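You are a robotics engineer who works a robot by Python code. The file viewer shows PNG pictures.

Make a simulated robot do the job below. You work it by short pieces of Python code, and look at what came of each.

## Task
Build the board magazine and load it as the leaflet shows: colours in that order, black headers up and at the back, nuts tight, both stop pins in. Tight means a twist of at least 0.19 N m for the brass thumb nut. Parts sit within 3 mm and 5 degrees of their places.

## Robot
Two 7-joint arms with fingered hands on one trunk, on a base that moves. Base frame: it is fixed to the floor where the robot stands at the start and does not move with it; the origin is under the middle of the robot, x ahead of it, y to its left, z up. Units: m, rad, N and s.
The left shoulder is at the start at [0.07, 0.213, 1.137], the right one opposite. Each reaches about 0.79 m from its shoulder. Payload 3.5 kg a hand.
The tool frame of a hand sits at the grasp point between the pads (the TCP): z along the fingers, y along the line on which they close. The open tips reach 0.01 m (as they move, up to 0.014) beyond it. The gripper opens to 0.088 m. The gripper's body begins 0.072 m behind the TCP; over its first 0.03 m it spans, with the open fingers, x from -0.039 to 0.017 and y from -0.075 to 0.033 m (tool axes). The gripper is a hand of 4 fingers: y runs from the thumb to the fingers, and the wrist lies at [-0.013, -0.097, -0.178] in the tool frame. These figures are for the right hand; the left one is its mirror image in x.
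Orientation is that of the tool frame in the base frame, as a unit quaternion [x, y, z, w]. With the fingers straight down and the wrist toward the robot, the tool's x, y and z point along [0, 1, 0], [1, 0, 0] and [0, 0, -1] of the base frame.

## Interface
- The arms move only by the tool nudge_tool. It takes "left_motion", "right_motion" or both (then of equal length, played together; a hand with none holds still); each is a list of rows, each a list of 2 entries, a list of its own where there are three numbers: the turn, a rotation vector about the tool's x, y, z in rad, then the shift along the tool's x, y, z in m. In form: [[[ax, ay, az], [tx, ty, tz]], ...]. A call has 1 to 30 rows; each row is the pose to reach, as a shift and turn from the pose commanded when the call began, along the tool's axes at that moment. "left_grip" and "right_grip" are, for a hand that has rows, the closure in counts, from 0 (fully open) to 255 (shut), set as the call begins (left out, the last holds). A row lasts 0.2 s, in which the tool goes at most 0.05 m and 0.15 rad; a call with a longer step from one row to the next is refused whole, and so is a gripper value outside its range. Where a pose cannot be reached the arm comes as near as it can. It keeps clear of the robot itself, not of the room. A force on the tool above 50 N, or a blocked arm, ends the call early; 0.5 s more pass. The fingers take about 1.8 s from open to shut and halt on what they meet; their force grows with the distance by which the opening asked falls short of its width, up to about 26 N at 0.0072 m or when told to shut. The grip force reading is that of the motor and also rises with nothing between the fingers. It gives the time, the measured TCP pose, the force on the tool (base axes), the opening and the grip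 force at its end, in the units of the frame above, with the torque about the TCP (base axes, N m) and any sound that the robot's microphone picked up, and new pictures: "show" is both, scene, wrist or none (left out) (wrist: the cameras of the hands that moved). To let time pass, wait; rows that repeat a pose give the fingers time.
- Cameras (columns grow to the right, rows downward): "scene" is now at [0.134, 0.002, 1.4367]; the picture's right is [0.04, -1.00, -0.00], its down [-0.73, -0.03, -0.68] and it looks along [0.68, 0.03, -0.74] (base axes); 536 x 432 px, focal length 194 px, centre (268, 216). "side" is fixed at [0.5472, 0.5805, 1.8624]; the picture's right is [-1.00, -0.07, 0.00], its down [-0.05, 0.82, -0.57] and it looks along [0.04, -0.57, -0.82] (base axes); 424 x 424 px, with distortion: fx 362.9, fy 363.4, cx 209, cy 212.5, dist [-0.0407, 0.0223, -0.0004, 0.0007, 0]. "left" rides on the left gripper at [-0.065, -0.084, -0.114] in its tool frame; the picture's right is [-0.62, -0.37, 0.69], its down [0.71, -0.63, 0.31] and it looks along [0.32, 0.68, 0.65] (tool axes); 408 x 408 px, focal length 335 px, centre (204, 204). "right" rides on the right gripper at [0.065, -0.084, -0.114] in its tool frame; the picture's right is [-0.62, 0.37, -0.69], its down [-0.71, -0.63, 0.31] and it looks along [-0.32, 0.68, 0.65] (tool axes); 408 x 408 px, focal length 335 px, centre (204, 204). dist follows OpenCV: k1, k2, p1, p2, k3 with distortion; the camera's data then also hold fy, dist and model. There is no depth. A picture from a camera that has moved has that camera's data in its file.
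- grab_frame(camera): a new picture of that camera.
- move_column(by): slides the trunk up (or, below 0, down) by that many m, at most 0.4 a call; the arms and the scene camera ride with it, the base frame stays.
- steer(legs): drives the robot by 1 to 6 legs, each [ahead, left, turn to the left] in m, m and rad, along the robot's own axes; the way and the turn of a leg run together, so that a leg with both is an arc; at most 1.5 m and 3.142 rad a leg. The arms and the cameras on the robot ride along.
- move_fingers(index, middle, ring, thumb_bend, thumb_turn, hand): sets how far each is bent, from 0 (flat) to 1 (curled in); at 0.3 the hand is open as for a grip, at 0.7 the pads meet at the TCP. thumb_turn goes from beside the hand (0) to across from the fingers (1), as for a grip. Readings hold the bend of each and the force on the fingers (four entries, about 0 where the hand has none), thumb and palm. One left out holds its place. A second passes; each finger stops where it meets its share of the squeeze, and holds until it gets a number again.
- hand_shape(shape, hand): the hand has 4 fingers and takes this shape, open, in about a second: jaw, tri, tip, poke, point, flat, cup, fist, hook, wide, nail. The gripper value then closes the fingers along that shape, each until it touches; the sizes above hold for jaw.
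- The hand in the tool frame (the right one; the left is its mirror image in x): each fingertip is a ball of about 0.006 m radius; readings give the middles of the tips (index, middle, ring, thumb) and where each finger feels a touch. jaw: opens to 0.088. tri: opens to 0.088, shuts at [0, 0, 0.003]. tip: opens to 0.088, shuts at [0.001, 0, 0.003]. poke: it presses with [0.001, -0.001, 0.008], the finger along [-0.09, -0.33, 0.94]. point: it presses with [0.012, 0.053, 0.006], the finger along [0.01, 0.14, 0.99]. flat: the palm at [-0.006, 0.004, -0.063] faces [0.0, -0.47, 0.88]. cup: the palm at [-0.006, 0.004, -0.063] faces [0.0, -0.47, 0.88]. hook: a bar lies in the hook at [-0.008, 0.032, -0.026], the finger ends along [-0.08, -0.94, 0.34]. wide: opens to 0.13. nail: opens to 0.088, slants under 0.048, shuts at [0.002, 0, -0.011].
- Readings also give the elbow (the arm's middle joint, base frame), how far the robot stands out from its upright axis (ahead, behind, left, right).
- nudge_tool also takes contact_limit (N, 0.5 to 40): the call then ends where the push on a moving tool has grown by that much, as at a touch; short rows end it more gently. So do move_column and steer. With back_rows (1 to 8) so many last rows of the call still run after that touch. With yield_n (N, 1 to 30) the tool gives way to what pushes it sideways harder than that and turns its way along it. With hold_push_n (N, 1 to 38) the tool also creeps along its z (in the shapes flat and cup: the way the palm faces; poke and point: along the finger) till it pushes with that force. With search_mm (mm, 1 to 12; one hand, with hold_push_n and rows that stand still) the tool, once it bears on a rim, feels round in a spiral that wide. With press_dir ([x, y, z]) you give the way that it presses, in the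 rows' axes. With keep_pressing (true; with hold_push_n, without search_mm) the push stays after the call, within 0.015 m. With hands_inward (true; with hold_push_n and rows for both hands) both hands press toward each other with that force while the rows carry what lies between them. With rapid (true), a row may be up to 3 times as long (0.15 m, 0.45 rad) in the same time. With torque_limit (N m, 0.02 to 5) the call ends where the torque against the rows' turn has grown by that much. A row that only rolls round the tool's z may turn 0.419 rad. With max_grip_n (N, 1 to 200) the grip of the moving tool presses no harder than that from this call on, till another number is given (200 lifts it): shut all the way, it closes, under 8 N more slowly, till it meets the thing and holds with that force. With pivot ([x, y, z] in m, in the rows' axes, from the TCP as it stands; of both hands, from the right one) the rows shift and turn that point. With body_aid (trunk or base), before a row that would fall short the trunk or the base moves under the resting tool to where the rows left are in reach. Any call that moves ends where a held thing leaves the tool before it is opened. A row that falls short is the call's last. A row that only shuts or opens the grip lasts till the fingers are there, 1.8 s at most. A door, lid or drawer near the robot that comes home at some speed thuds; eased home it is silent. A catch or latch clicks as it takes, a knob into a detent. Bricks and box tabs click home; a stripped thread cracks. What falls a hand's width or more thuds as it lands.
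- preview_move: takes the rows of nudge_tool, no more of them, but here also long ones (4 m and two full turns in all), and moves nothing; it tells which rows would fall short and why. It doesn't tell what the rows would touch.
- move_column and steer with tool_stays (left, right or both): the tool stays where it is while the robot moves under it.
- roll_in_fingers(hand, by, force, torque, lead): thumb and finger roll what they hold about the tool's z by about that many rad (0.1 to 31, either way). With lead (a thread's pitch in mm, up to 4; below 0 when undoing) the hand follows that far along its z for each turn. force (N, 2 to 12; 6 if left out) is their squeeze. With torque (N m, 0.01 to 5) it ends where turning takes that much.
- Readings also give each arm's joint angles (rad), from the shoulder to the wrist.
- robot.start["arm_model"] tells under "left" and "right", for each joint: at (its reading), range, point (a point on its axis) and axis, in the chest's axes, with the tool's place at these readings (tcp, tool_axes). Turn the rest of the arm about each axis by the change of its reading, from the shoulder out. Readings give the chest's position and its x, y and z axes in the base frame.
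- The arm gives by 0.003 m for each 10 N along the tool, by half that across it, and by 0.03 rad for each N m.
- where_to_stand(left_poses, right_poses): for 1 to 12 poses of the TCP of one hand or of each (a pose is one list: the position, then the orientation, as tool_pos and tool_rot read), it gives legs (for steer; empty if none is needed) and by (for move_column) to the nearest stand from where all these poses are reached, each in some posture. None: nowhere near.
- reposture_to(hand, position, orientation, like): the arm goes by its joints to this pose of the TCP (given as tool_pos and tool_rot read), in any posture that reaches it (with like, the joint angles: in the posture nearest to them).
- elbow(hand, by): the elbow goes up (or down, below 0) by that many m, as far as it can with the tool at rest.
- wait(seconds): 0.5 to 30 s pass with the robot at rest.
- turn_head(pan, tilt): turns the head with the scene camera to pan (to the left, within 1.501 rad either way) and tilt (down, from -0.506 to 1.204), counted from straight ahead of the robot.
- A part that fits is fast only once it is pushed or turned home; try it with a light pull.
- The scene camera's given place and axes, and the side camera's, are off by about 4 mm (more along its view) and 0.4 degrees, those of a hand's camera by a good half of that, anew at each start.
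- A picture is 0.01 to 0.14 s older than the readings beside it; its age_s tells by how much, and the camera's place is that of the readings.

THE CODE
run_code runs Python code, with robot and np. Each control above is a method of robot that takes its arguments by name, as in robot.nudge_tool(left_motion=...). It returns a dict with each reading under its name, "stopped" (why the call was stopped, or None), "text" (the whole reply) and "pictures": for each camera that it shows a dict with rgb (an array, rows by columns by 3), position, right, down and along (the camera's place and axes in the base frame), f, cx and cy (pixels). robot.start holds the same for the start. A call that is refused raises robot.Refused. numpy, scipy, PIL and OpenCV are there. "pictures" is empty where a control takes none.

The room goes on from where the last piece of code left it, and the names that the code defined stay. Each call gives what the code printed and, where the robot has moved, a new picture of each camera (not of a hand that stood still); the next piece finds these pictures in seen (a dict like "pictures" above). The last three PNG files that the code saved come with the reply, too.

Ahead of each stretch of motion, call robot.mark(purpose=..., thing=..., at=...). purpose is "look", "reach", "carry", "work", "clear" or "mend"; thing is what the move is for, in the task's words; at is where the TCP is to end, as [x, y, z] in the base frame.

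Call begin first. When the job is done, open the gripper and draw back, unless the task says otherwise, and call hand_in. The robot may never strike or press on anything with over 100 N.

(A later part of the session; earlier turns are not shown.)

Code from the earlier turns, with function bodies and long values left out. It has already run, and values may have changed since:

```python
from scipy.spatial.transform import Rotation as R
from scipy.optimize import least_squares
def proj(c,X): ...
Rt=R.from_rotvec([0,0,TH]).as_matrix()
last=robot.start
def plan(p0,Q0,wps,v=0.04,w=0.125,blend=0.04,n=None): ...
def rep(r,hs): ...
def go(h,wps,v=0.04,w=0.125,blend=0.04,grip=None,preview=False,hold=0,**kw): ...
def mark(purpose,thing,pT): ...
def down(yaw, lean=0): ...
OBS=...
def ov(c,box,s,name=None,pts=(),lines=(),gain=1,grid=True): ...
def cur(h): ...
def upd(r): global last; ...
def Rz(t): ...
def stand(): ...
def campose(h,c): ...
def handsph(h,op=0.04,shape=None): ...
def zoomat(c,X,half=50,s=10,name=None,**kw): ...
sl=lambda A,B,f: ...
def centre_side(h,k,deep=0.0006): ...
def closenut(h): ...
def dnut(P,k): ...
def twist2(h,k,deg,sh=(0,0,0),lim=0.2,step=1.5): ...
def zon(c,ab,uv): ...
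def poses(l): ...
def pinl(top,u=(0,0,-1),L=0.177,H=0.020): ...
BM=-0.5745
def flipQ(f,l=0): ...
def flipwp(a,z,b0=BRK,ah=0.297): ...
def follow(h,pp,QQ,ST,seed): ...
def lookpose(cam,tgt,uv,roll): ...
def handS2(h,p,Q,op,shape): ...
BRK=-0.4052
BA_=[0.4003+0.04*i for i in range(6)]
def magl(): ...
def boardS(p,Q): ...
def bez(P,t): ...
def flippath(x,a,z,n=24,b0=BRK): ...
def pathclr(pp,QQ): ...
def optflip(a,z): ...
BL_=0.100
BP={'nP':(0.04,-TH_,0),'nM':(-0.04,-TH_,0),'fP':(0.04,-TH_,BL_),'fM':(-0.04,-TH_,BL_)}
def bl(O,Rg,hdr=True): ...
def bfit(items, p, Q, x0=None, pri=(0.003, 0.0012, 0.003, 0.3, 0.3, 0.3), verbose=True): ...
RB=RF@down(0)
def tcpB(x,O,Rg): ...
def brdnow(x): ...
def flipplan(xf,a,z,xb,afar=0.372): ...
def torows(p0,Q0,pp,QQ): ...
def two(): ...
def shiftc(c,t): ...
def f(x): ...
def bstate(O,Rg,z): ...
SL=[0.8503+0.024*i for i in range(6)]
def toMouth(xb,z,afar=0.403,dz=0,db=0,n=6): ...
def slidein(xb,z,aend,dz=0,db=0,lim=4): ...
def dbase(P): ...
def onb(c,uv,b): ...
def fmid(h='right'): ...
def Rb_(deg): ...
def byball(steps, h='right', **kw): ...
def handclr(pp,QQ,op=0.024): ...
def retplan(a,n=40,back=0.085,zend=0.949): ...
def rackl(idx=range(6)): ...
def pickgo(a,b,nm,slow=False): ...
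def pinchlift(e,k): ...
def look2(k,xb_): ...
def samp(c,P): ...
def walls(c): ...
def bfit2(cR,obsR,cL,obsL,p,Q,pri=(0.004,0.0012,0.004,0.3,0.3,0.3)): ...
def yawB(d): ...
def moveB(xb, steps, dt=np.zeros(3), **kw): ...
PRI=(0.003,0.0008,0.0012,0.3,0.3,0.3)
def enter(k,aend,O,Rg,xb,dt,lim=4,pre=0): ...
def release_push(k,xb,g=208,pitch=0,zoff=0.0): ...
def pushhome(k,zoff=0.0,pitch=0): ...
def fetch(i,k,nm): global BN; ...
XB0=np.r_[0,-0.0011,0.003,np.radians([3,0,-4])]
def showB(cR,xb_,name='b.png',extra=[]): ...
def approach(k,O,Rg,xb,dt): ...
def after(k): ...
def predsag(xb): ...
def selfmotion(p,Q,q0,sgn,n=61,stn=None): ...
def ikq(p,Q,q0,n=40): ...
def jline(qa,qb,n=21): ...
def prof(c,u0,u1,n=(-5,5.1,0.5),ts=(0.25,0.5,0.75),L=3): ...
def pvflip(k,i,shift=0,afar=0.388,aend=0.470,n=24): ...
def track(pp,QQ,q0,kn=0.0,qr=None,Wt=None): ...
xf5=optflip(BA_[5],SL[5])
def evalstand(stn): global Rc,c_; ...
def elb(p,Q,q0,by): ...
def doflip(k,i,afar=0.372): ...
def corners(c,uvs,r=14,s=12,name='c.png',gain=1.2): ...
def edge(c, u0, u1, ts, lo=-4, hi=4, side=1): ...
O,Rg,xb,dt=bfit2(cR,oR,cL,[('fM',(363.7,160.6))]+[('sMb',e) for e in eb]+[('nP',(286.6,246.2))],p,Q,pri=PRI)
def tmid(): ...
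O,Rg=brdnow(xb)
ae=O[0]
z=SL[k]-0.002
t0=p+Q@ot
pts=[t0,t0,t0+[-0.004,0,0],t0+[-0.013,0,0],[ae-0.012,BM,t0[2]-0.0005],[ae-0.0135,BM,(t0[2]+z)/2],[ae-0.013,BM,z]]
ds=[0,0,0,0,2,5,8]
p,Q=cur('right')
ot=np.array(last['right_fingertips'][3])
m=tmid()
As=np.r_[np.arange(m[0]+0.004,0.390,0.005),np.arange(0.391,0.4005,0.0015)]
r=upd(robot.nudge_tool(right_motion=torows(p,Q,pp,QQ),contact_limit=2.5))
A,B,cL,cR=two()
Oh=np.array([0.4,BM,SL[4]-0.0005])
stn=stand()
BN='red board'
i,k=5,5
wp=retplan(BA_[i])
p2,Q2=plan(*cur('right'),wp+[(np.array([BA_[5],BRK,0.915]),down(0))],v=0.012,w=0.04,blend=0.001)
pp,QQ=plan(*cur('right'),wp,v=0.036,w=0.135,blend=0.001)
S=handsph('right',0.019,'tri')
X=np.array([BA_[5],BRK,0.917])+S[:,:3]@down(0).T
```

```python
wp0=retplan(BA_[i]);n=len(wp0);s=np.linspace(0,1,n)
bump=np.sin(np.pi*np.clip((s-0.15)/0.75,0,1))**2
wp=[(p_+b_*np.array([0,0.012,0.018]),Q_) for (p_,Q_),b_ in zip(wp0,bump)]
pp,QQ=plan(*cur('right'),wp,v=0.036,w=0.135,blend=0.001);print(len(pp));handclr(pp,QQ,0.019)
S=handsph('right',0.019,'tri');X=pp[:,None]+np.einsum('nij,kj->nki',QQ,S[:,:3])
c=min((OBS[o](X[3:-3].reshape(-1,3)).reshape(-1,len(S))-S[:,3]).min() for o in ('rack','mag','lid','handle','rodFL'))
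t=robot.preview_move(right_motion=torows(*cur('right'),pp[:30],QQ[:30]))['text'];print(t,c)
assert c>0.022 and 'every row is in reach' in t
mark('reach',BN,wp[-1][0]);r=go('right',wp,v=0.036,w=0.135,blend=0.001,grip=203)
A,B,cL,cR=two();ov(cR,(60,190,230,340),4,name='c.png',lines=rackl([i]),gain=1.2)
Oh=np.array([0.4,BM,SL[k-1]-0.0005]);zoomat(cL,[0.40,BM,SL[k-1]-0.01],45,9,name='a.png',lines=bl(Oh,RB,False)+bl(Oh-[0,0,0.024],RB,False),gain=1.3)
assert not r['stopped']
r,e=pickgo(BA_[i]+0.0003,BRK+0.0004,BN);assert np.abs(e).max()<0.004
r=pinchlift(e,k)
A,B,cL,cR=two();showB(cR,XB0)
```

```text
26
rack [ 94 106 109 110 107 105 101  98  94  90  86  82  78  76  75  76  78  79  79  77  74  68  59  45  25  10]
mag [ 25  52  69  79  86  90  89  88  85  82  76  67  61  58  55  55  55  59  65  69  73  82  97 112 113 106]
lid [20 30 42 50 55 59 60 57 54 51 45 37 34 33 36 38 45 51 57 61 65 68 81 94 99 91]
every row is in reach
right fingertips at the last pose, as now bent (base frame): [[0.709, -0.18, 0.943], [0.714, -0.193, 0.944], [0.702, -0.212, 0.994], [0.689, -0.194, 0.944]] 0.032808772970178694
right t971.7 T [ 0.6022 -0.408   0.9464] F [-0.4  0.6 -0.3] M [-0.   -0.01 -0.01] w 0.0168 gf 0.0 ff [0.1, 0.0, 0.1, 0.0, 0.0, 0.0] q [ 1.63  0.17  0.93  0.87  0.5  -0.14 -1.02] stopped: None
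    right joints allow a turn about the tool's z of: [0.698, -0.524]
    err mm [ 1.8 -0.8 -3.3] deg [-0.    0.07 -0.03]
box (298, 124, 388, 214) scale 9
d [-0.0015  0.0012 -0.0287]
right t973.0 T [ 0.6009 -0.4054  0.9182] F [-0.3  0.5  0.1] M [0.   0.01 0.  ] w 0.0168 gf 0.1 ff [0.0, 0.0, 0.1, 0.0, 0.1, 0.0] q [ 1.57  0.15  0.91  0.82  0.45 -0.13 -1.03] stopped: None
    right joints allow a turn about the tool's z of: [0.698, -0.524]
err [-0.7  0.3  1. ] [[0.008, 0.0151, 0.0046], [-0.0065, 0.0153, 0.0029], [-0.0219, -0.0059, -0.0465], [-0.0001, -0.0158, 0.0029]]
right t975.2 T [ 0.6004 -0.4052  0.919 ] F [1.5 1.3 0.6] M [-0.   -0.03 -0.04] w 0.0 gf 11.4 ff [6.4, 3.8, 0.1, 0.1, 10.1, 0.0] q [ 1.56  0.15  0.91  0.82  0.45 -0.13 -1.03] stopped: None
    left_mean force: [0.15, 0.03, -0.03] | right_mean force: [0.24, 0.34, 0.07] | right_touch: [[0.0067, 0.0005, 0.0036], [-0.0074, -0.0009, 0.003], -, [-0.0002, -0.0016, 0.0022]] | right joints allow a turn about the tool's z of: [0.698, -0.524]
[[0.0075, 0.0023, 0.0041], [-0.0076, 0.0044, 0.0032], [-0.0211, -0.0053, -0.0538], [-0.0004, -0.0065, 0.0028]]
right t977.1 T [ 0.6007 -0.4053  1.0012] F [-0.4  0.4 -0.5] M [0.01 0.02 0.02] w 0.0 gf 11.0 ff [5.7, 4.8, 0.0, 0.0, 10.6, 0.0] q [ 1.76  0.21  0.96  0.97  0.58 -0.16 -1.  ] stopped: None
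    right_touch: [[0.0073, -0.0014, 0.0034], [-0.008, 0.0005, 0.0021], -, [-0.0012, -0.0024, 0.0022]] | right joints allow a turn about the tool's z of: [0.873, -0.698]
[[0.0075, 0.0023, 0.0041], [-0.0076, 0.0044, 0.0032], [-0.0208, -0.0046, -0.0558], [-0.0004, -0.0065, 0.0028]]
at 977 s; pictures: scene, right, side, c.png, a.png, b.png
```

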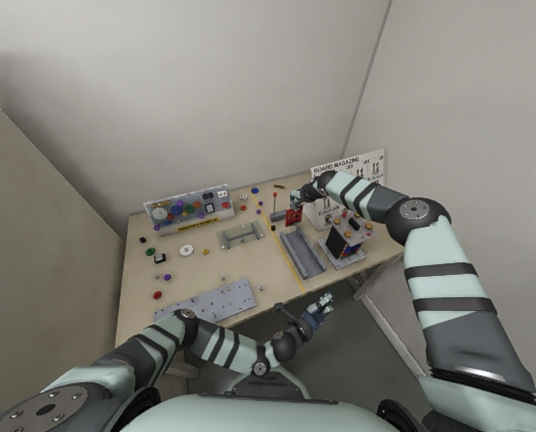

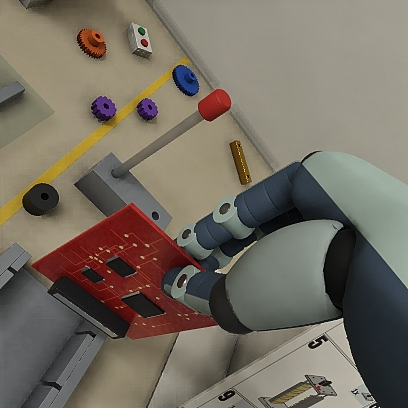

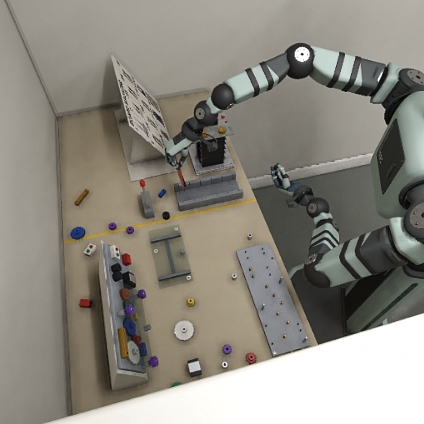

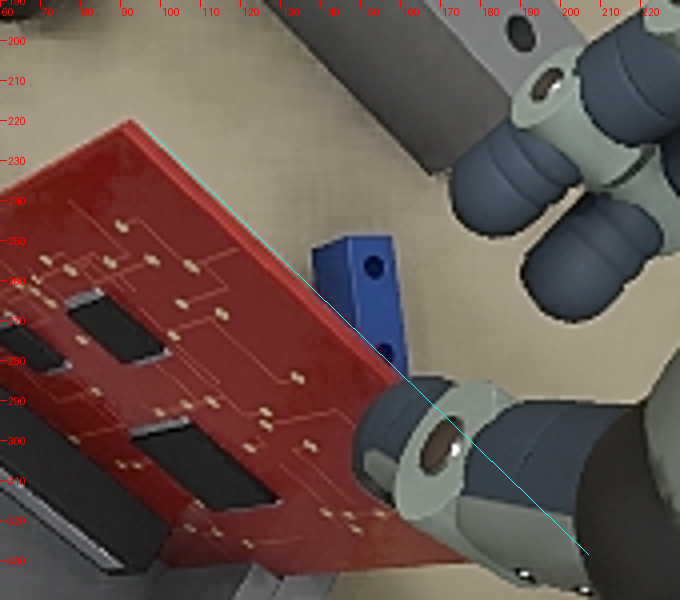

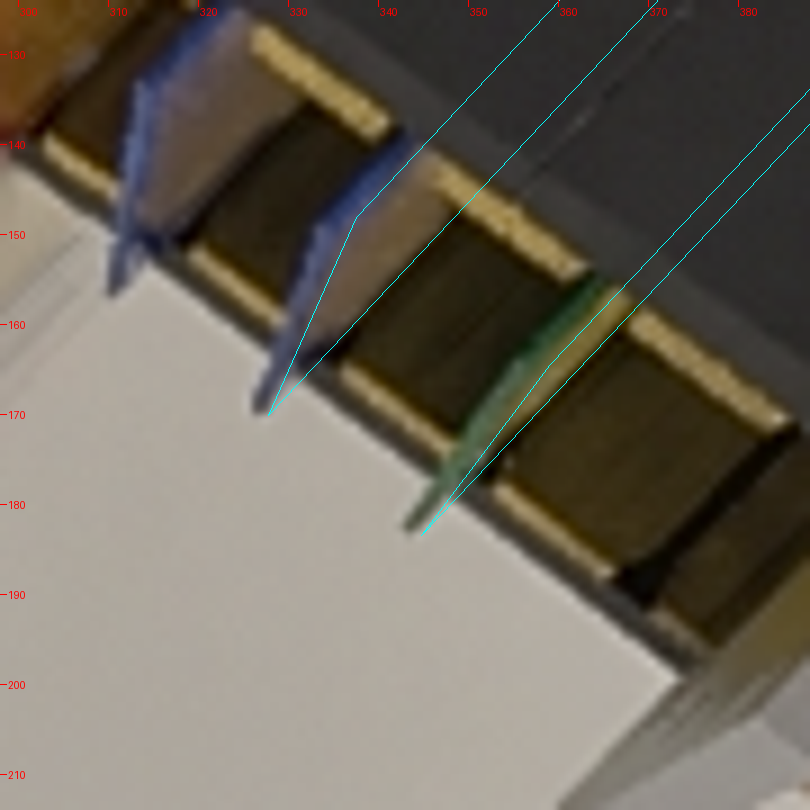

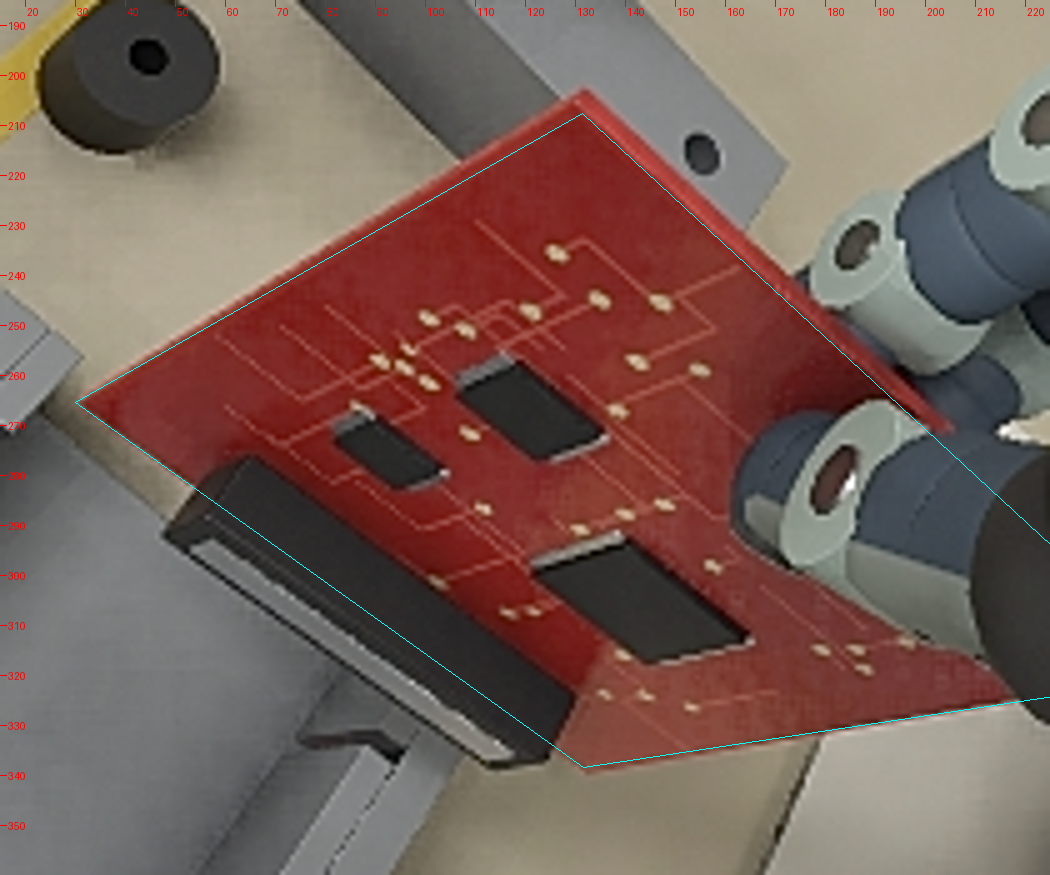

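```python
p,Q=campose('right',B)
O,Rg,xb=bfit([(cR,[('nP',(130.3,205.7)),('fP',(31.2,264.7)),('fM',(132.3,339.7)),('sM',(200,328.2)),('near',(170,241))])],p,Q,pri=PRI)
xb0=xb.copy();xb=predsag(xb);xb[5]=xb0[5]+np.radians(0.5);xb[4]=xb0[4];print(np.round(np.degrees(xb[3:]),1))
xf=xf5
def doflip(k,i,afar=0.372,dz=-0.001,dry=False):
    wp=flipplan(xf,BA_[i],SL[k]+dz,xb,afar=afar)
    pp,QQ=plan(*cur('right'),wp,v=0.035,w=0.125,blend=0.001);D=pathclr(pp,QQ);c=np.min(list(D.values()),0);print(len(pp),np.round(c*1000).astype(int),{k_:round(v[4:].min()*1000) for k_,v in D.items()},pp[:,0].min())
    p2,Q2=plan(*cur('right'),wp,v=0.012,w=0.04,blend=0.001);p2=np.r_[p2,p2[-1]+np.linspace(0,0.11,20)[:,None]*[1,0,0]];Q2=np.r_[Q2,[Q2[-1]]*20]
    for kn in (0,0.001): qs,el=track(p2,Q2,last['right_joint angles'],kn);print(np.round(qs.min(0),2),np.round(qs.max(0),2),np.round(qs[-21],2),np.round(qs[-1],2))
    t=robot.preview_move(right_motion=torows(*cur('right'),pp[-30:],QQ[-30:]))['text'];print(t)
    if dry: return
    assert c[4:].min()>0.018 and 'every row is in reach' in t and qs[:,0].max()<2.4
    mark('carry',BN,pp[-1])
    r=go('right',wp,v=0.035,blend=0.001,hold=int(len(pp)<30));print(r['right_fingertips']);return r
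doflip(5,5,afar=0.353,dz=-0.006);A,B,cL,cR=look2(5,xb)
```

```text
in hand mm [ 0.6 -1.   2.7] deg [ 3.  -0.7 -3.3] res [ 0.4 -0.5  0.   0.3  0.  -0.4 -0.1  0.6]
[-2.8 -0.7 -2.8]
28 [-5  9 15 19 23 26 29 33 37 42 45 36 32 29 31 34 39 41 47 51 47 39 34 33 28 23 27 26] {'rack': 23, 'mag': 48, 'lid': 23, 'handle': 42, 'rodFL': 29, 'table': 129, 'left': 118} 0.26076951084507277
[ 1.4   0.2   0.96  0.92 -0.08 -0.2  -1.01] [1.82 1.76 1.36 2.1  0.72 0.06 1.47] [ 1.4   1.68  0.99  1.97 -0.08 -0.06  1.28] [ 1.43  1.34  1.03  1.78 -0.06  0.06  1.47]
[ 1.64  0.2   0.73  0.92 -0.14 -0.21 -1.  ] [1.86 1.79 1.14 2.1  0.65 0.06 1.52] [ 1.68  1.71  0.75  1.97 -0.02 -0.06  1.26] [ 1.64  1.29  0.76  1.78 -0.14  0.06  1.52]
every row is in reach
right fingertips at the last pose, as now bent (base frame): [[0.44, -0.465, 0.962], [0.435, -0.452, 0.962], [0.374, -0.457, 0.967], [0.435, -0.459, 0.971]]
right t983.8 T [ 0.2634 -0.5749  0.9651] F [ 0.1  0.3 -0.3] M [-0.01  0.04  0.02] w 0.0 gf 10.5 ff [6.4, 4.4, 0.0, 0.1, 10.3, 0.1] q [ 1.4   1.68  0.98  1.99 -0.08 -0.04  1.27] stopped: None
    right_touch: [[0.0062, -0.0016, 0.0045], [-0.0085, 0.0014, 0.0028], -, [0.0004, -0.002, 0.0024]] | right joints allow a turn about the tool's z of: [1.222, -1.222]
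    err mm [-0.1  0.5  0.5] deg [-0.14  0.01  0.43]
[[0.0056, 0.003, 0.0044], [-0.0078, 0.0053, 0.0029], [-0.0208, -0.0046, -0.0558], [-0.0009, -0.0058, 0.0024]]
box (259, 196, 363, 300) scale 9.5
at 984 s; pictures: scene, right, side, b.png, a.png
```

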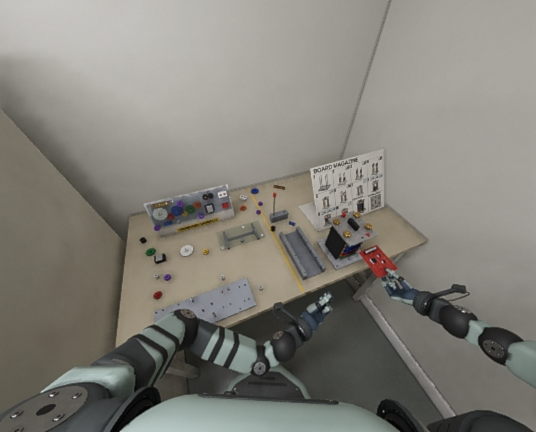

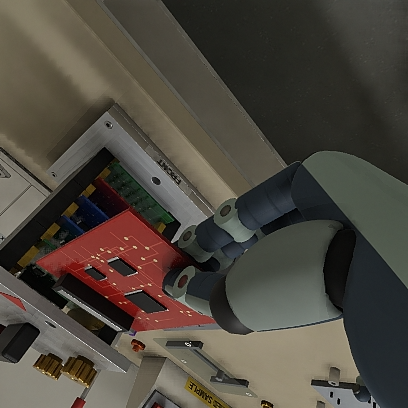

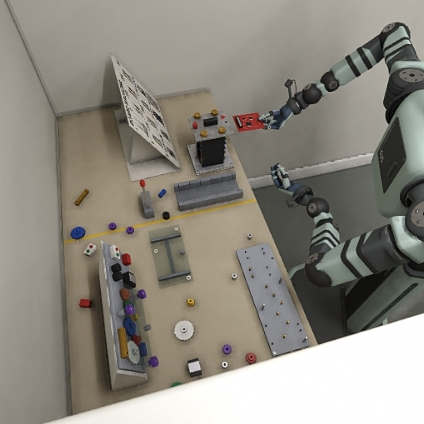

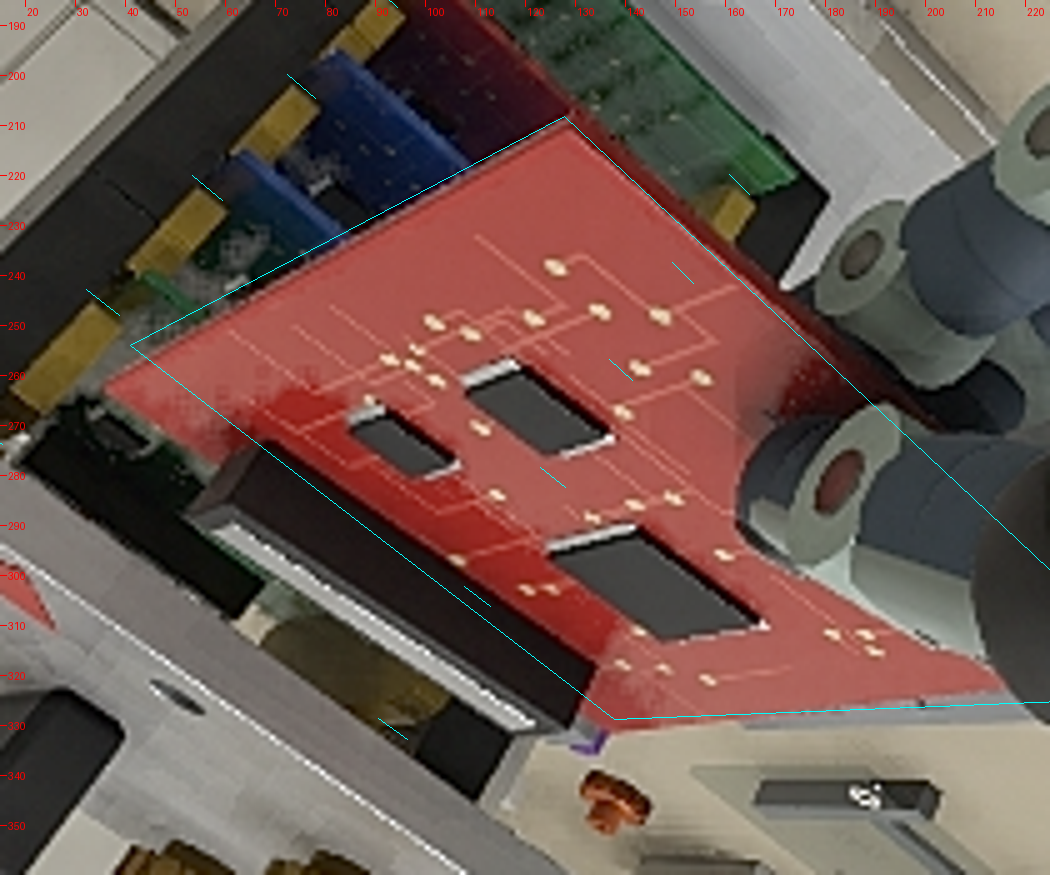

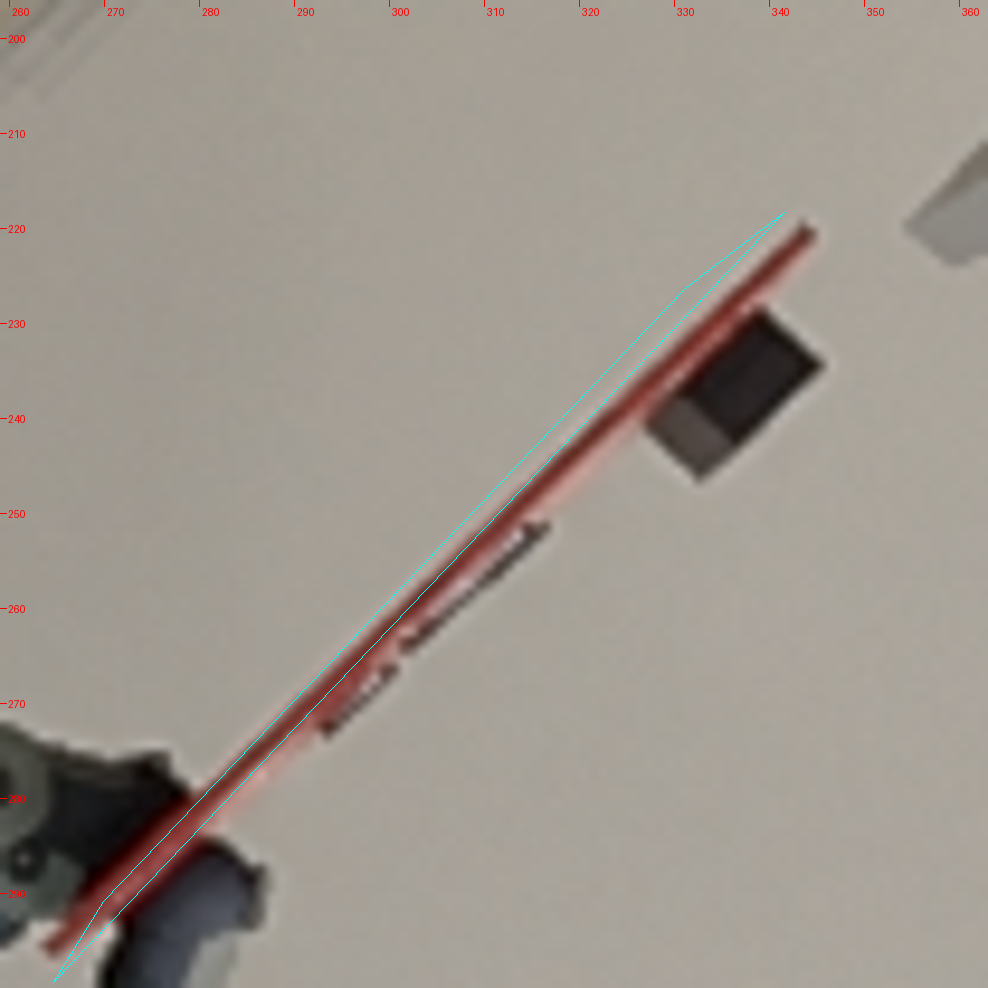

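```python
corners(cR,[(128,209),(36,262),(136,330),(172,246),(200,324),(85,233)],name='b.png')
corners(cL,[(340,228),(330,240),(268,292)],name='a.png')
lidl=[np.array([[0.3795,-0.512,z],[0.3795,-0.637,z],[0.5155,-0.637,z],[0.5155,-0.512,z],[0.3795,-0.512,z]]) for z in (0.981,0.989)]
ov(cL,(320,145,408,245),10,name='c.png',gain=1.3,lines=lidl+magl())
```

```text
at 984 s; pictures: b.png, a.png, c.png
```

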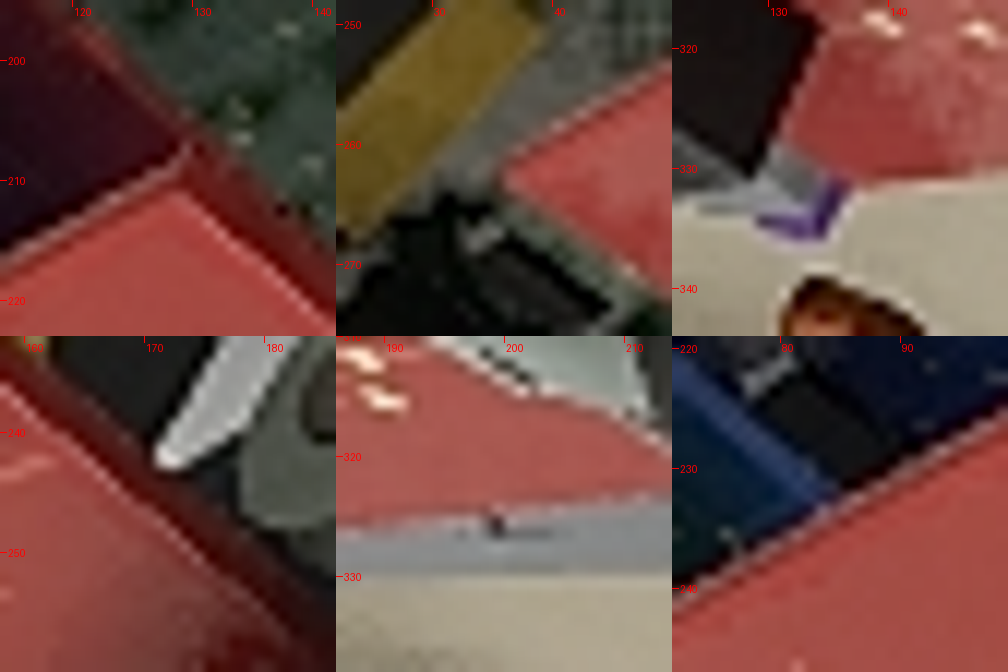

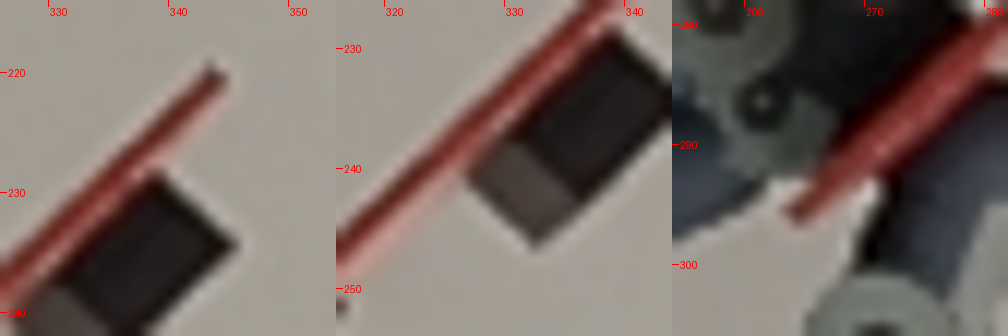

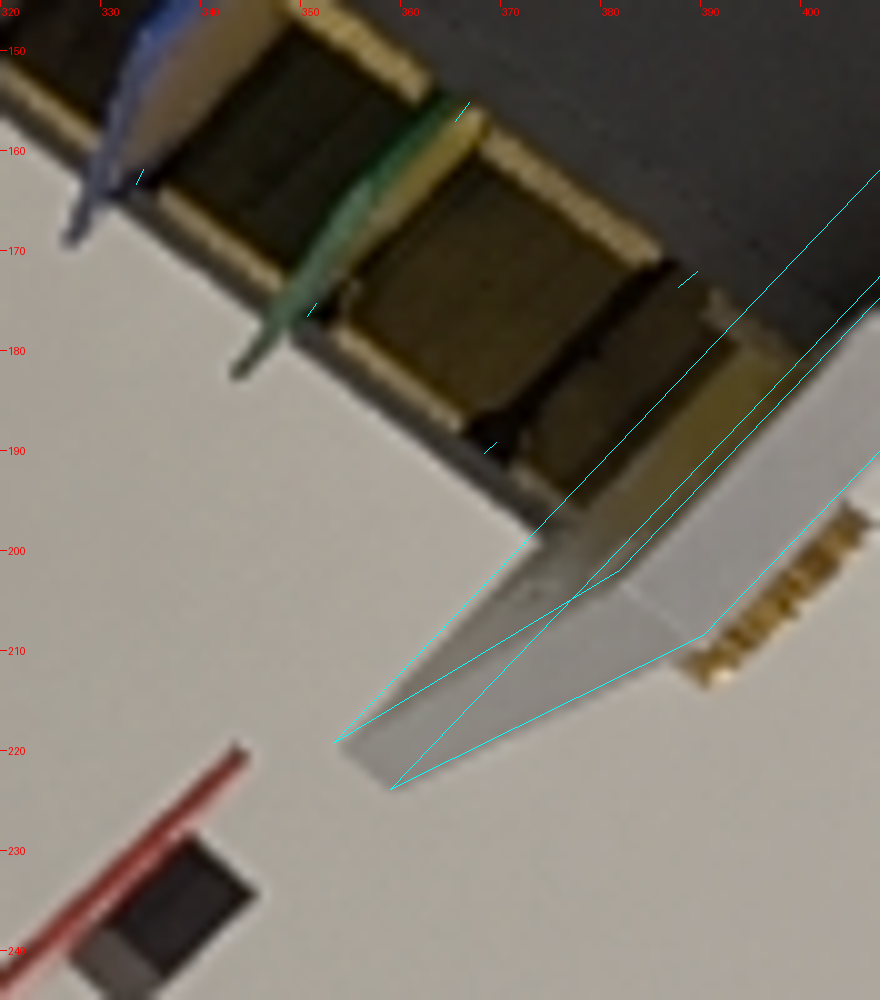

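```python
oR=[('nP',(128.6,210.0)),('fP',(35.5,262.8)),('fM',(136.2,331.6)),('sM',(200,324.7)),('near',(172,249.2))]
p,Q=campose('right',B)
eb=edge(cL,(343.6,219.2),(268,290),(0.2,0.5,0.75),lo=-3,hi=5);print(eb)
O,Rg,xb,dt=bfit2(cR,oR,cL,[('fM',(345.1,220.8)),('nP',(264.6,297.0))]+[('sMb',e) for e in eb],p,Q,pri=PRI);bstate(O,Rg,SL[5])
for nm,uv,x in (('hdr far top',(345.8,234.3),-0.025),('hdr far bot',(339,228.3),-0.025),('hdr near top L',(336.4,242.9),-0.025),('hdr near top R',(332.8,246.8),0.025)):
    s=least_squares(lambda y:proj(cL,(O+Rg@np.array([x,y[0],y[1]]))@Rt.T)-uv,[-0.01,0.095]);print(nm,np.round(s.x*1000,1))
print(onb(cL,(382.2,203.2),-0.512),onb(cL,(353.9,219.8),-0.637),onb(cL,(386,170.8),BM+0.038),onb(cL,(390.5,174.6),BM+0.038),onb(cL,(363.5,153.8),BM+0.038),onb(cL,(368.3,158),BM+0.038))
```

```text
[array([328.7534, 233.652 ]), array([306.2101, 255.0379]), array([287.3785, 272.8109])]
in hand mm [-0.1 -1.2  2.9] deg [ 0.2 -0.2 -5.3] shift [-2.7 -2.3  1.4] res [ 0.8  0.9 -1.  -1.  -0.4  0.4 -0.6 -0.8 -2.3  2.4  4.9 -3.  -0.3 -0.4 -0.3] walls {1: 3, -1: 13} [1.1, -0.3]
far centre [ 0.3502 -0.5756  0.9722] off b,z mm [-1.1  1.9] near off [-0.9 -3.3] rot err deg (a,b,z) [-2.7 -3.  -0.2]
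hdr far top [-9.7 97. ]
hdr far bot [-1.7 96.8]
hdr near top L [-9.5 85.3]
hdr near top R [-10.5  86.1]
[ 0.3789 -0.512   0.9818] [ 0.3795 -0.637   0.9818] [ 0.4104 -0.5365  0.9673] [ 0.4101 -0.5365  0.9723] [ 0.4107 -0.5365  0.9431] [ 0.4102 -0.5365  0.9487]
at 984 s; pictures: none, as the robot has not moved
```

```python
O,Rg,xb,dt=bfit2(cR,oR,cL,[('fM',(345.1,220.8)),('nM',(264.6,297.0))]+[('sMb',e) for e in eb],p,Q,pri=PRI);bstate(O,Rg,SL[5])
for nm,uv,x in (('hdr far top',(345.8,234.3),-0.025),('hdr far bot',(339,228.3),-0.025),('hdr near top L',(336.4,242.9),-0.025),('hdr near top R',(332.8,246.8),0.025)):
    s=least_squares(lambda y:proj(cL,(O+Rg@np.array([x,y[0],y[1]]))@Rt.T)-uv,[-0.01,0.095]);print(nm,np.round(s.x*1000,1))
print([(s_,round(z,3),round(w,4)) for s_,z,w,_ in walls(cR)])
```

```text
in hand mm [ 0.1 -1.   3.3] deg [ 0.2 -0.7 -5.3] shift [ 0.3 -1.9  1.9] res [-0.4  0.5 -0.4 -0.6  0.3  0.4 -0.2 -0.6  0.5 -0.1 -0.1  0.3 -0.2 -0.2 -0.2] walls {1: 3, -1: 13} [0.2, -0.1]
far centre [ 0.3537 -0.5747  0.9724] off b,z mm [-0.2  2.1] near off [-0.8 -3.1] rot err deg (a,b,z) [-2.7 -3.   0.3]
hdr far top [-9.6 93.6]
hdr far bot [-1.6 93.5]
hdr near top L [-9.4 82. ]
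hdr near top R [-10.3  82.3]
[(1, 0.857, np.float64(0.0434)), (1, 0.86, np.float64(0.0435)), (1, 0.963, np.float64(0.0432)), (-1, 0.857, np.float64(0.039)), (-1, 0.86, np.float64(0.0391)), (-1, 0.881, np.float64(0.0391)), (-1, 0.884, np.float64(0.0393)), (-1, 0.905, np.float64(0.0393)), (-1, 0.908, np.float64(0.0395)), (-1, 0.929, np.float64(0.0393)), (-1, 0.932, np.float64(0.0393)), (-1, 0.936, np.float64(0.0394)), (-1, 0.953, np.float64(0.0392)), (-1, 0.956, np.float64(0.0392)), (-1, 0.96, np.float64(0.0393)), (-1, 0.963, np.float64(0.0395))]
at 984 s; pictures: none, as the robot has not moved
```

```python
f0=O+Rg@[0,0,BL_];R1=yawB(-2.5);z=SL[5]
st=[([0.356,BM-0.0003,f0[2]-0.002],sl(Rg,R1,0.25)),([0.362,BM-0.0006,z-0.0035],sl(Rg,R1,0.65)),([0.370,BM-0.001,z-0.005],sl(Rg,R1,0.95)),([0.380,BM-0.001,z-0.005],R1),([0.390,BM-0.001,z-0.0045],R1),([0.398,BM-0.001,z-0.003],R1),([0.4025,BM-0.001,z-0.002],R1),([0.404,BM-0.001,z-0.0015],R1)]
mark('carry',BN,tcpB(xb,np.array(st[-1][0])-R1@[0,0,BL_],R1)[0])
r=moveB(xb,st,dt,contact_limit=4)
A,B,cL,cR=look2(5,xb)
O,Rg=brdnow(xb);uv=[proj(cL,(O+dt+Rg@np.array(BP[k]))@Rt.T) for k in ('fM','nM')];print(uv)
corners(cL,[uv[0],(uv[0]+uv[1])/2,uv[1]],name='c.png',gain=1.6)
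```

```text
right t986.4 T [ 0.3121 -0.5709  0.9672] F [ 0.6 -0.7 -1.1] M [0.01 0.02 0.02] w 0.0 gf 10.6 ff [5.9, 4.7, 0.0, 0.0, 10.2, 0.0] q [1.46 1.54 1.02 1.96 0.01 0.08 1.44] stopped: None
    right_touch: [[0.0058, -0.0016, 0.0044], [-0.0086, 0.0003, 0.0019], -, [-0.0002, -0.0025, 0.0014]] | right joints allow a turn about the tool's z of: [1.396, -4.363]
box (295, 159, 399, 263) scale 9.5
[array([385.2997, 177.0188]), array([307.8495, 258.1005])]
at 986 s; pictures: scene, right, side, b.png, a.png, c.png
```

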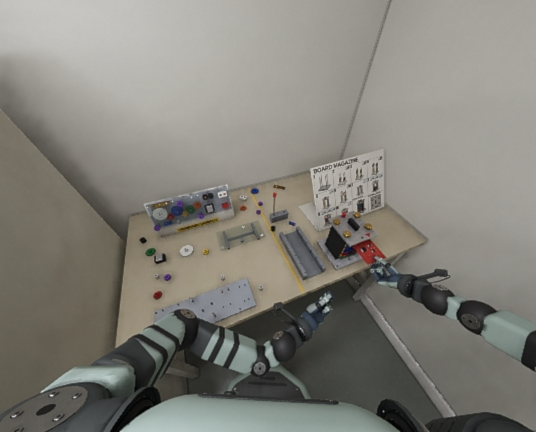

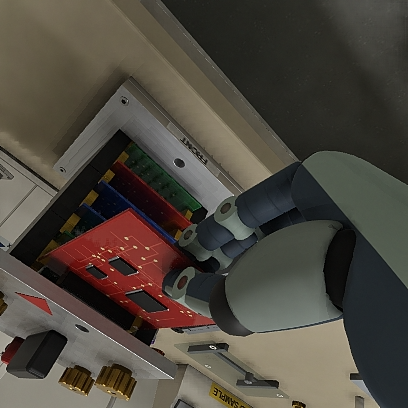

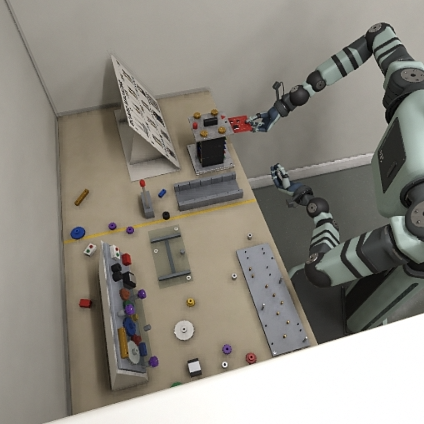

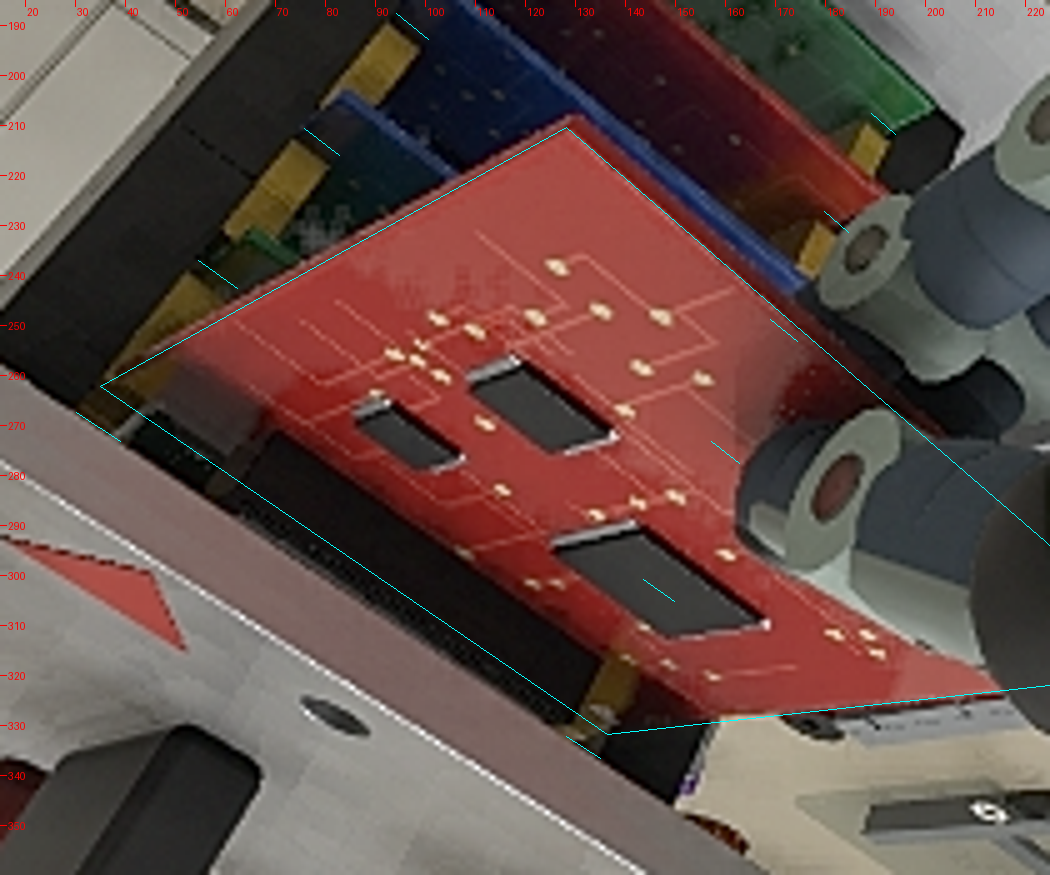

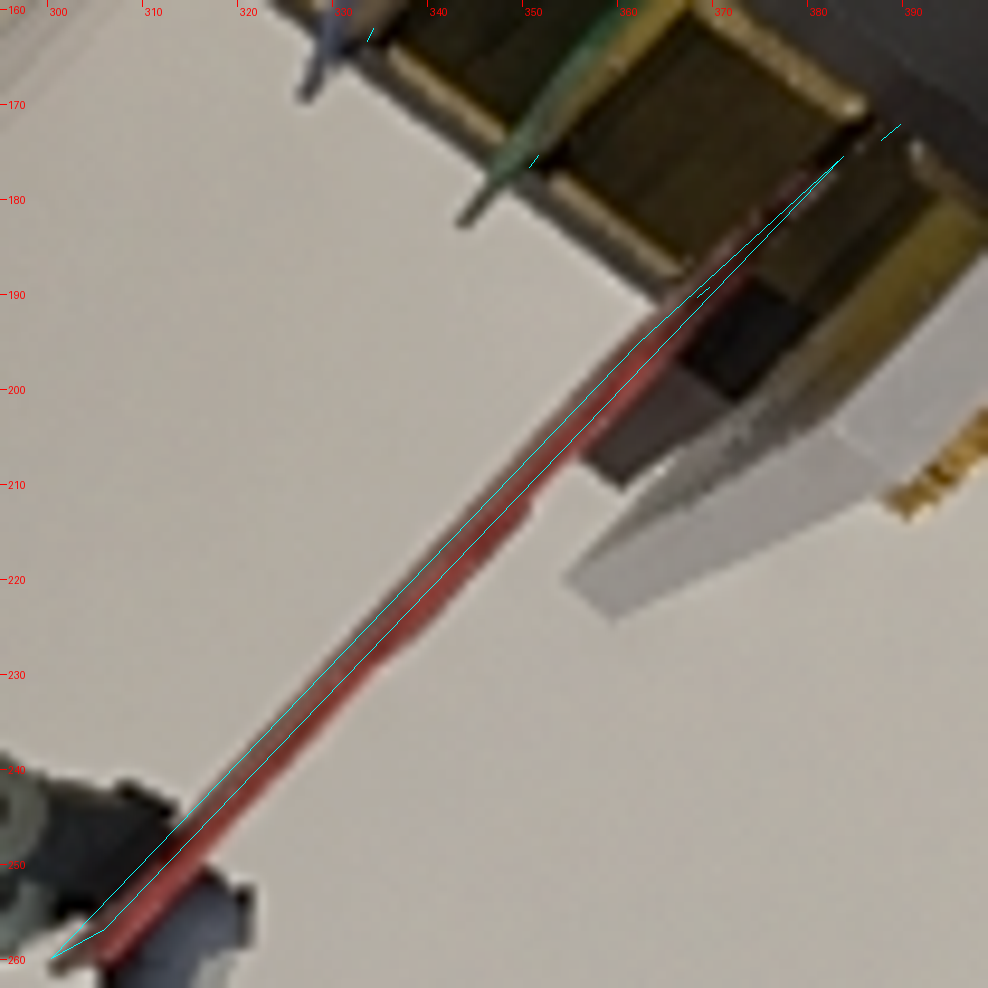

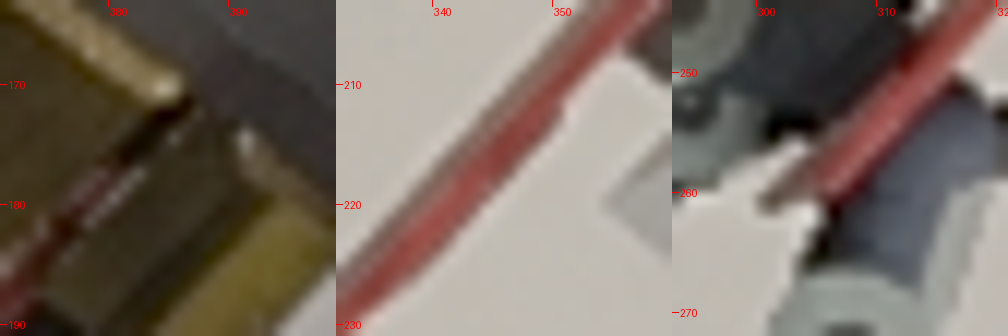

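```python
old=[(555,267),(600,311),(660,316),(534,319),(434,321),(471,334),(639,369),(702,378),(624,412),(481,428),(497,495),(674,498),(635,504),(593,517),(724,555),(709,680),(876,651),(457,560),(527,589),(552,589),(390,359),(436,380)]
new=[(556,266),(601,311),(661,316),(536,318),(438,318),(475,332),(642,368),(703,378),(625,411),(486,424),(502,490),(676,496),(637,503),(597,514),(726,555),(713,677),(877,652),(463,554),(532,584),(557,584),(395,354),(441,376)]
p,Q=campose('right',B);Rb=R.from_rotvec(xb[3:]).as_matrix();O0=p+Q@(xb[:3]-Rb@[0,0,0.0125]);R0=Q@Rb;oR2=[]
for j,(a_,b_) in enumerate(zip(old,new)):
    if j%2: continue
    u0=np.array(a_)/5+[15,185];u1=np.array(b_)/5+[15,185]
    s=least_squares(lambda y:proj(cR,(O0+R0@np.array([y[0],-0.001,y[1]]))@Rt.T)-u0,[0,0.05]);BP['pad%d'%j]=(s.x[0],-0.001,s.x[1]);oR2.append(('pad%d'%j,u1))
e1=edge(cL,uv[0],uv[1],(0.7,0.82),lo=-3,hi=4,side=-1);e2=edge(cL,uv[0]+[-3,-3],uv[1]+[-3,-3],(0.35,0.55,0.8),lo=-3,hi=5);print(e1,e2)
O,Rg,xb,dt=bfit2(cR,oR2+[('nP',(128.8,210.0))],cL,[('fM',(383.2,177)),('nM',(306.6,261))]+[('sM',e) for e in e1]+[('sPb',e) for e in e2],p,Q,pri=PRI);bstate(O,Rg,SL[5])
print([(s_,round(z,3),round(float(w),4)) for s_,z,w,_ in walls(cR)])
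```

```text
[array([330.723 , 233.4306]), array([321.6459, 243.3676])] [array([354.3967, 201.6376]), array([339.1959, 218.1302]), array([320.2672, 238.8151])]
in hand mm [ 0.2 -1.5  2.5] deg [-0.7 -0.6 -5. ] shift [-1.   0.   1.4] res [ 0.2 -0.1  0.2 -0.  -0.2 -0.1 -0.1  0.1  0.3 -0.1 -0.2  0.1  0.2 -0.2  0.2 -0.2  0.4 -0.1 -0.1  0.  -0.3  0.1 -0.4  0.4 -0.1  0.6  0.  -0.8  0.5  0.4 -0.2 -0.3 -0.4] walls {1: 2, -1: 9} [0.1, 0.0]
far centre [ 0.4022 -0.5763  0.9684] off b,z mm [-1.8 -1.9] near off [ 2.9 -0.8] rot err deg (a,b,z) [ 0.1  0.6 -2.7]
[(1, 0.857, 0.0406), (1, 0.86, 0.0407), (-1, 0.857, 0.041), (-1, 0.86, 0.041), (-1, 0.881, 0.0411), (-1, 0.884, 0.0412), (-1, 0.905, 0.0413), (-1, 0.908, 0.0412), (-1, 0.929, 0.0413), (-1, 0.932, 0.0414), (-1, 0.936, 0.0413)]
at 986 s; pictures: none, as the robot has not moved
```

```python
dt5=dt+[0,0,0.0006]
r=enter(5,0.451,O+[0,0,0.0006],Rg,xb,dt5,pre=1)
A,B,cL,cR=after(5)
```

```text
right t989.8 T [ 0.3629 -0.5739  0.9657] F [-0.3 -1.2 -0.3] M [-0.01  0.03  0.  ] w 0.0 gf 10.4 ff [5.4, 4.6, 0.0, 0.2, 9.8, 0.0] q [1.46 1.39 1.07 1.84 0.05 0.05 1.51] stopped: None
    right_touch: [[0.0074, -0.0009, 0.0042], [-0.0073, -0.0007, 0.0025], -, [0.0004, -0.0021, 0.0025]] | right joints allow a turn about the tool's z of: [1.92, -2.967]
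far centre [ 0.4512 -0.5739  0.9663] off b,z mm [ 0.6 -4. ] near off [ 1.1 -3.6] rot err deg (a,b,z) [ 0.3  0.3 -0.3]
box (312, 153, 408, 249) scale 10
at 990 s; pictures: scene, right, side, b.png, a.png
```

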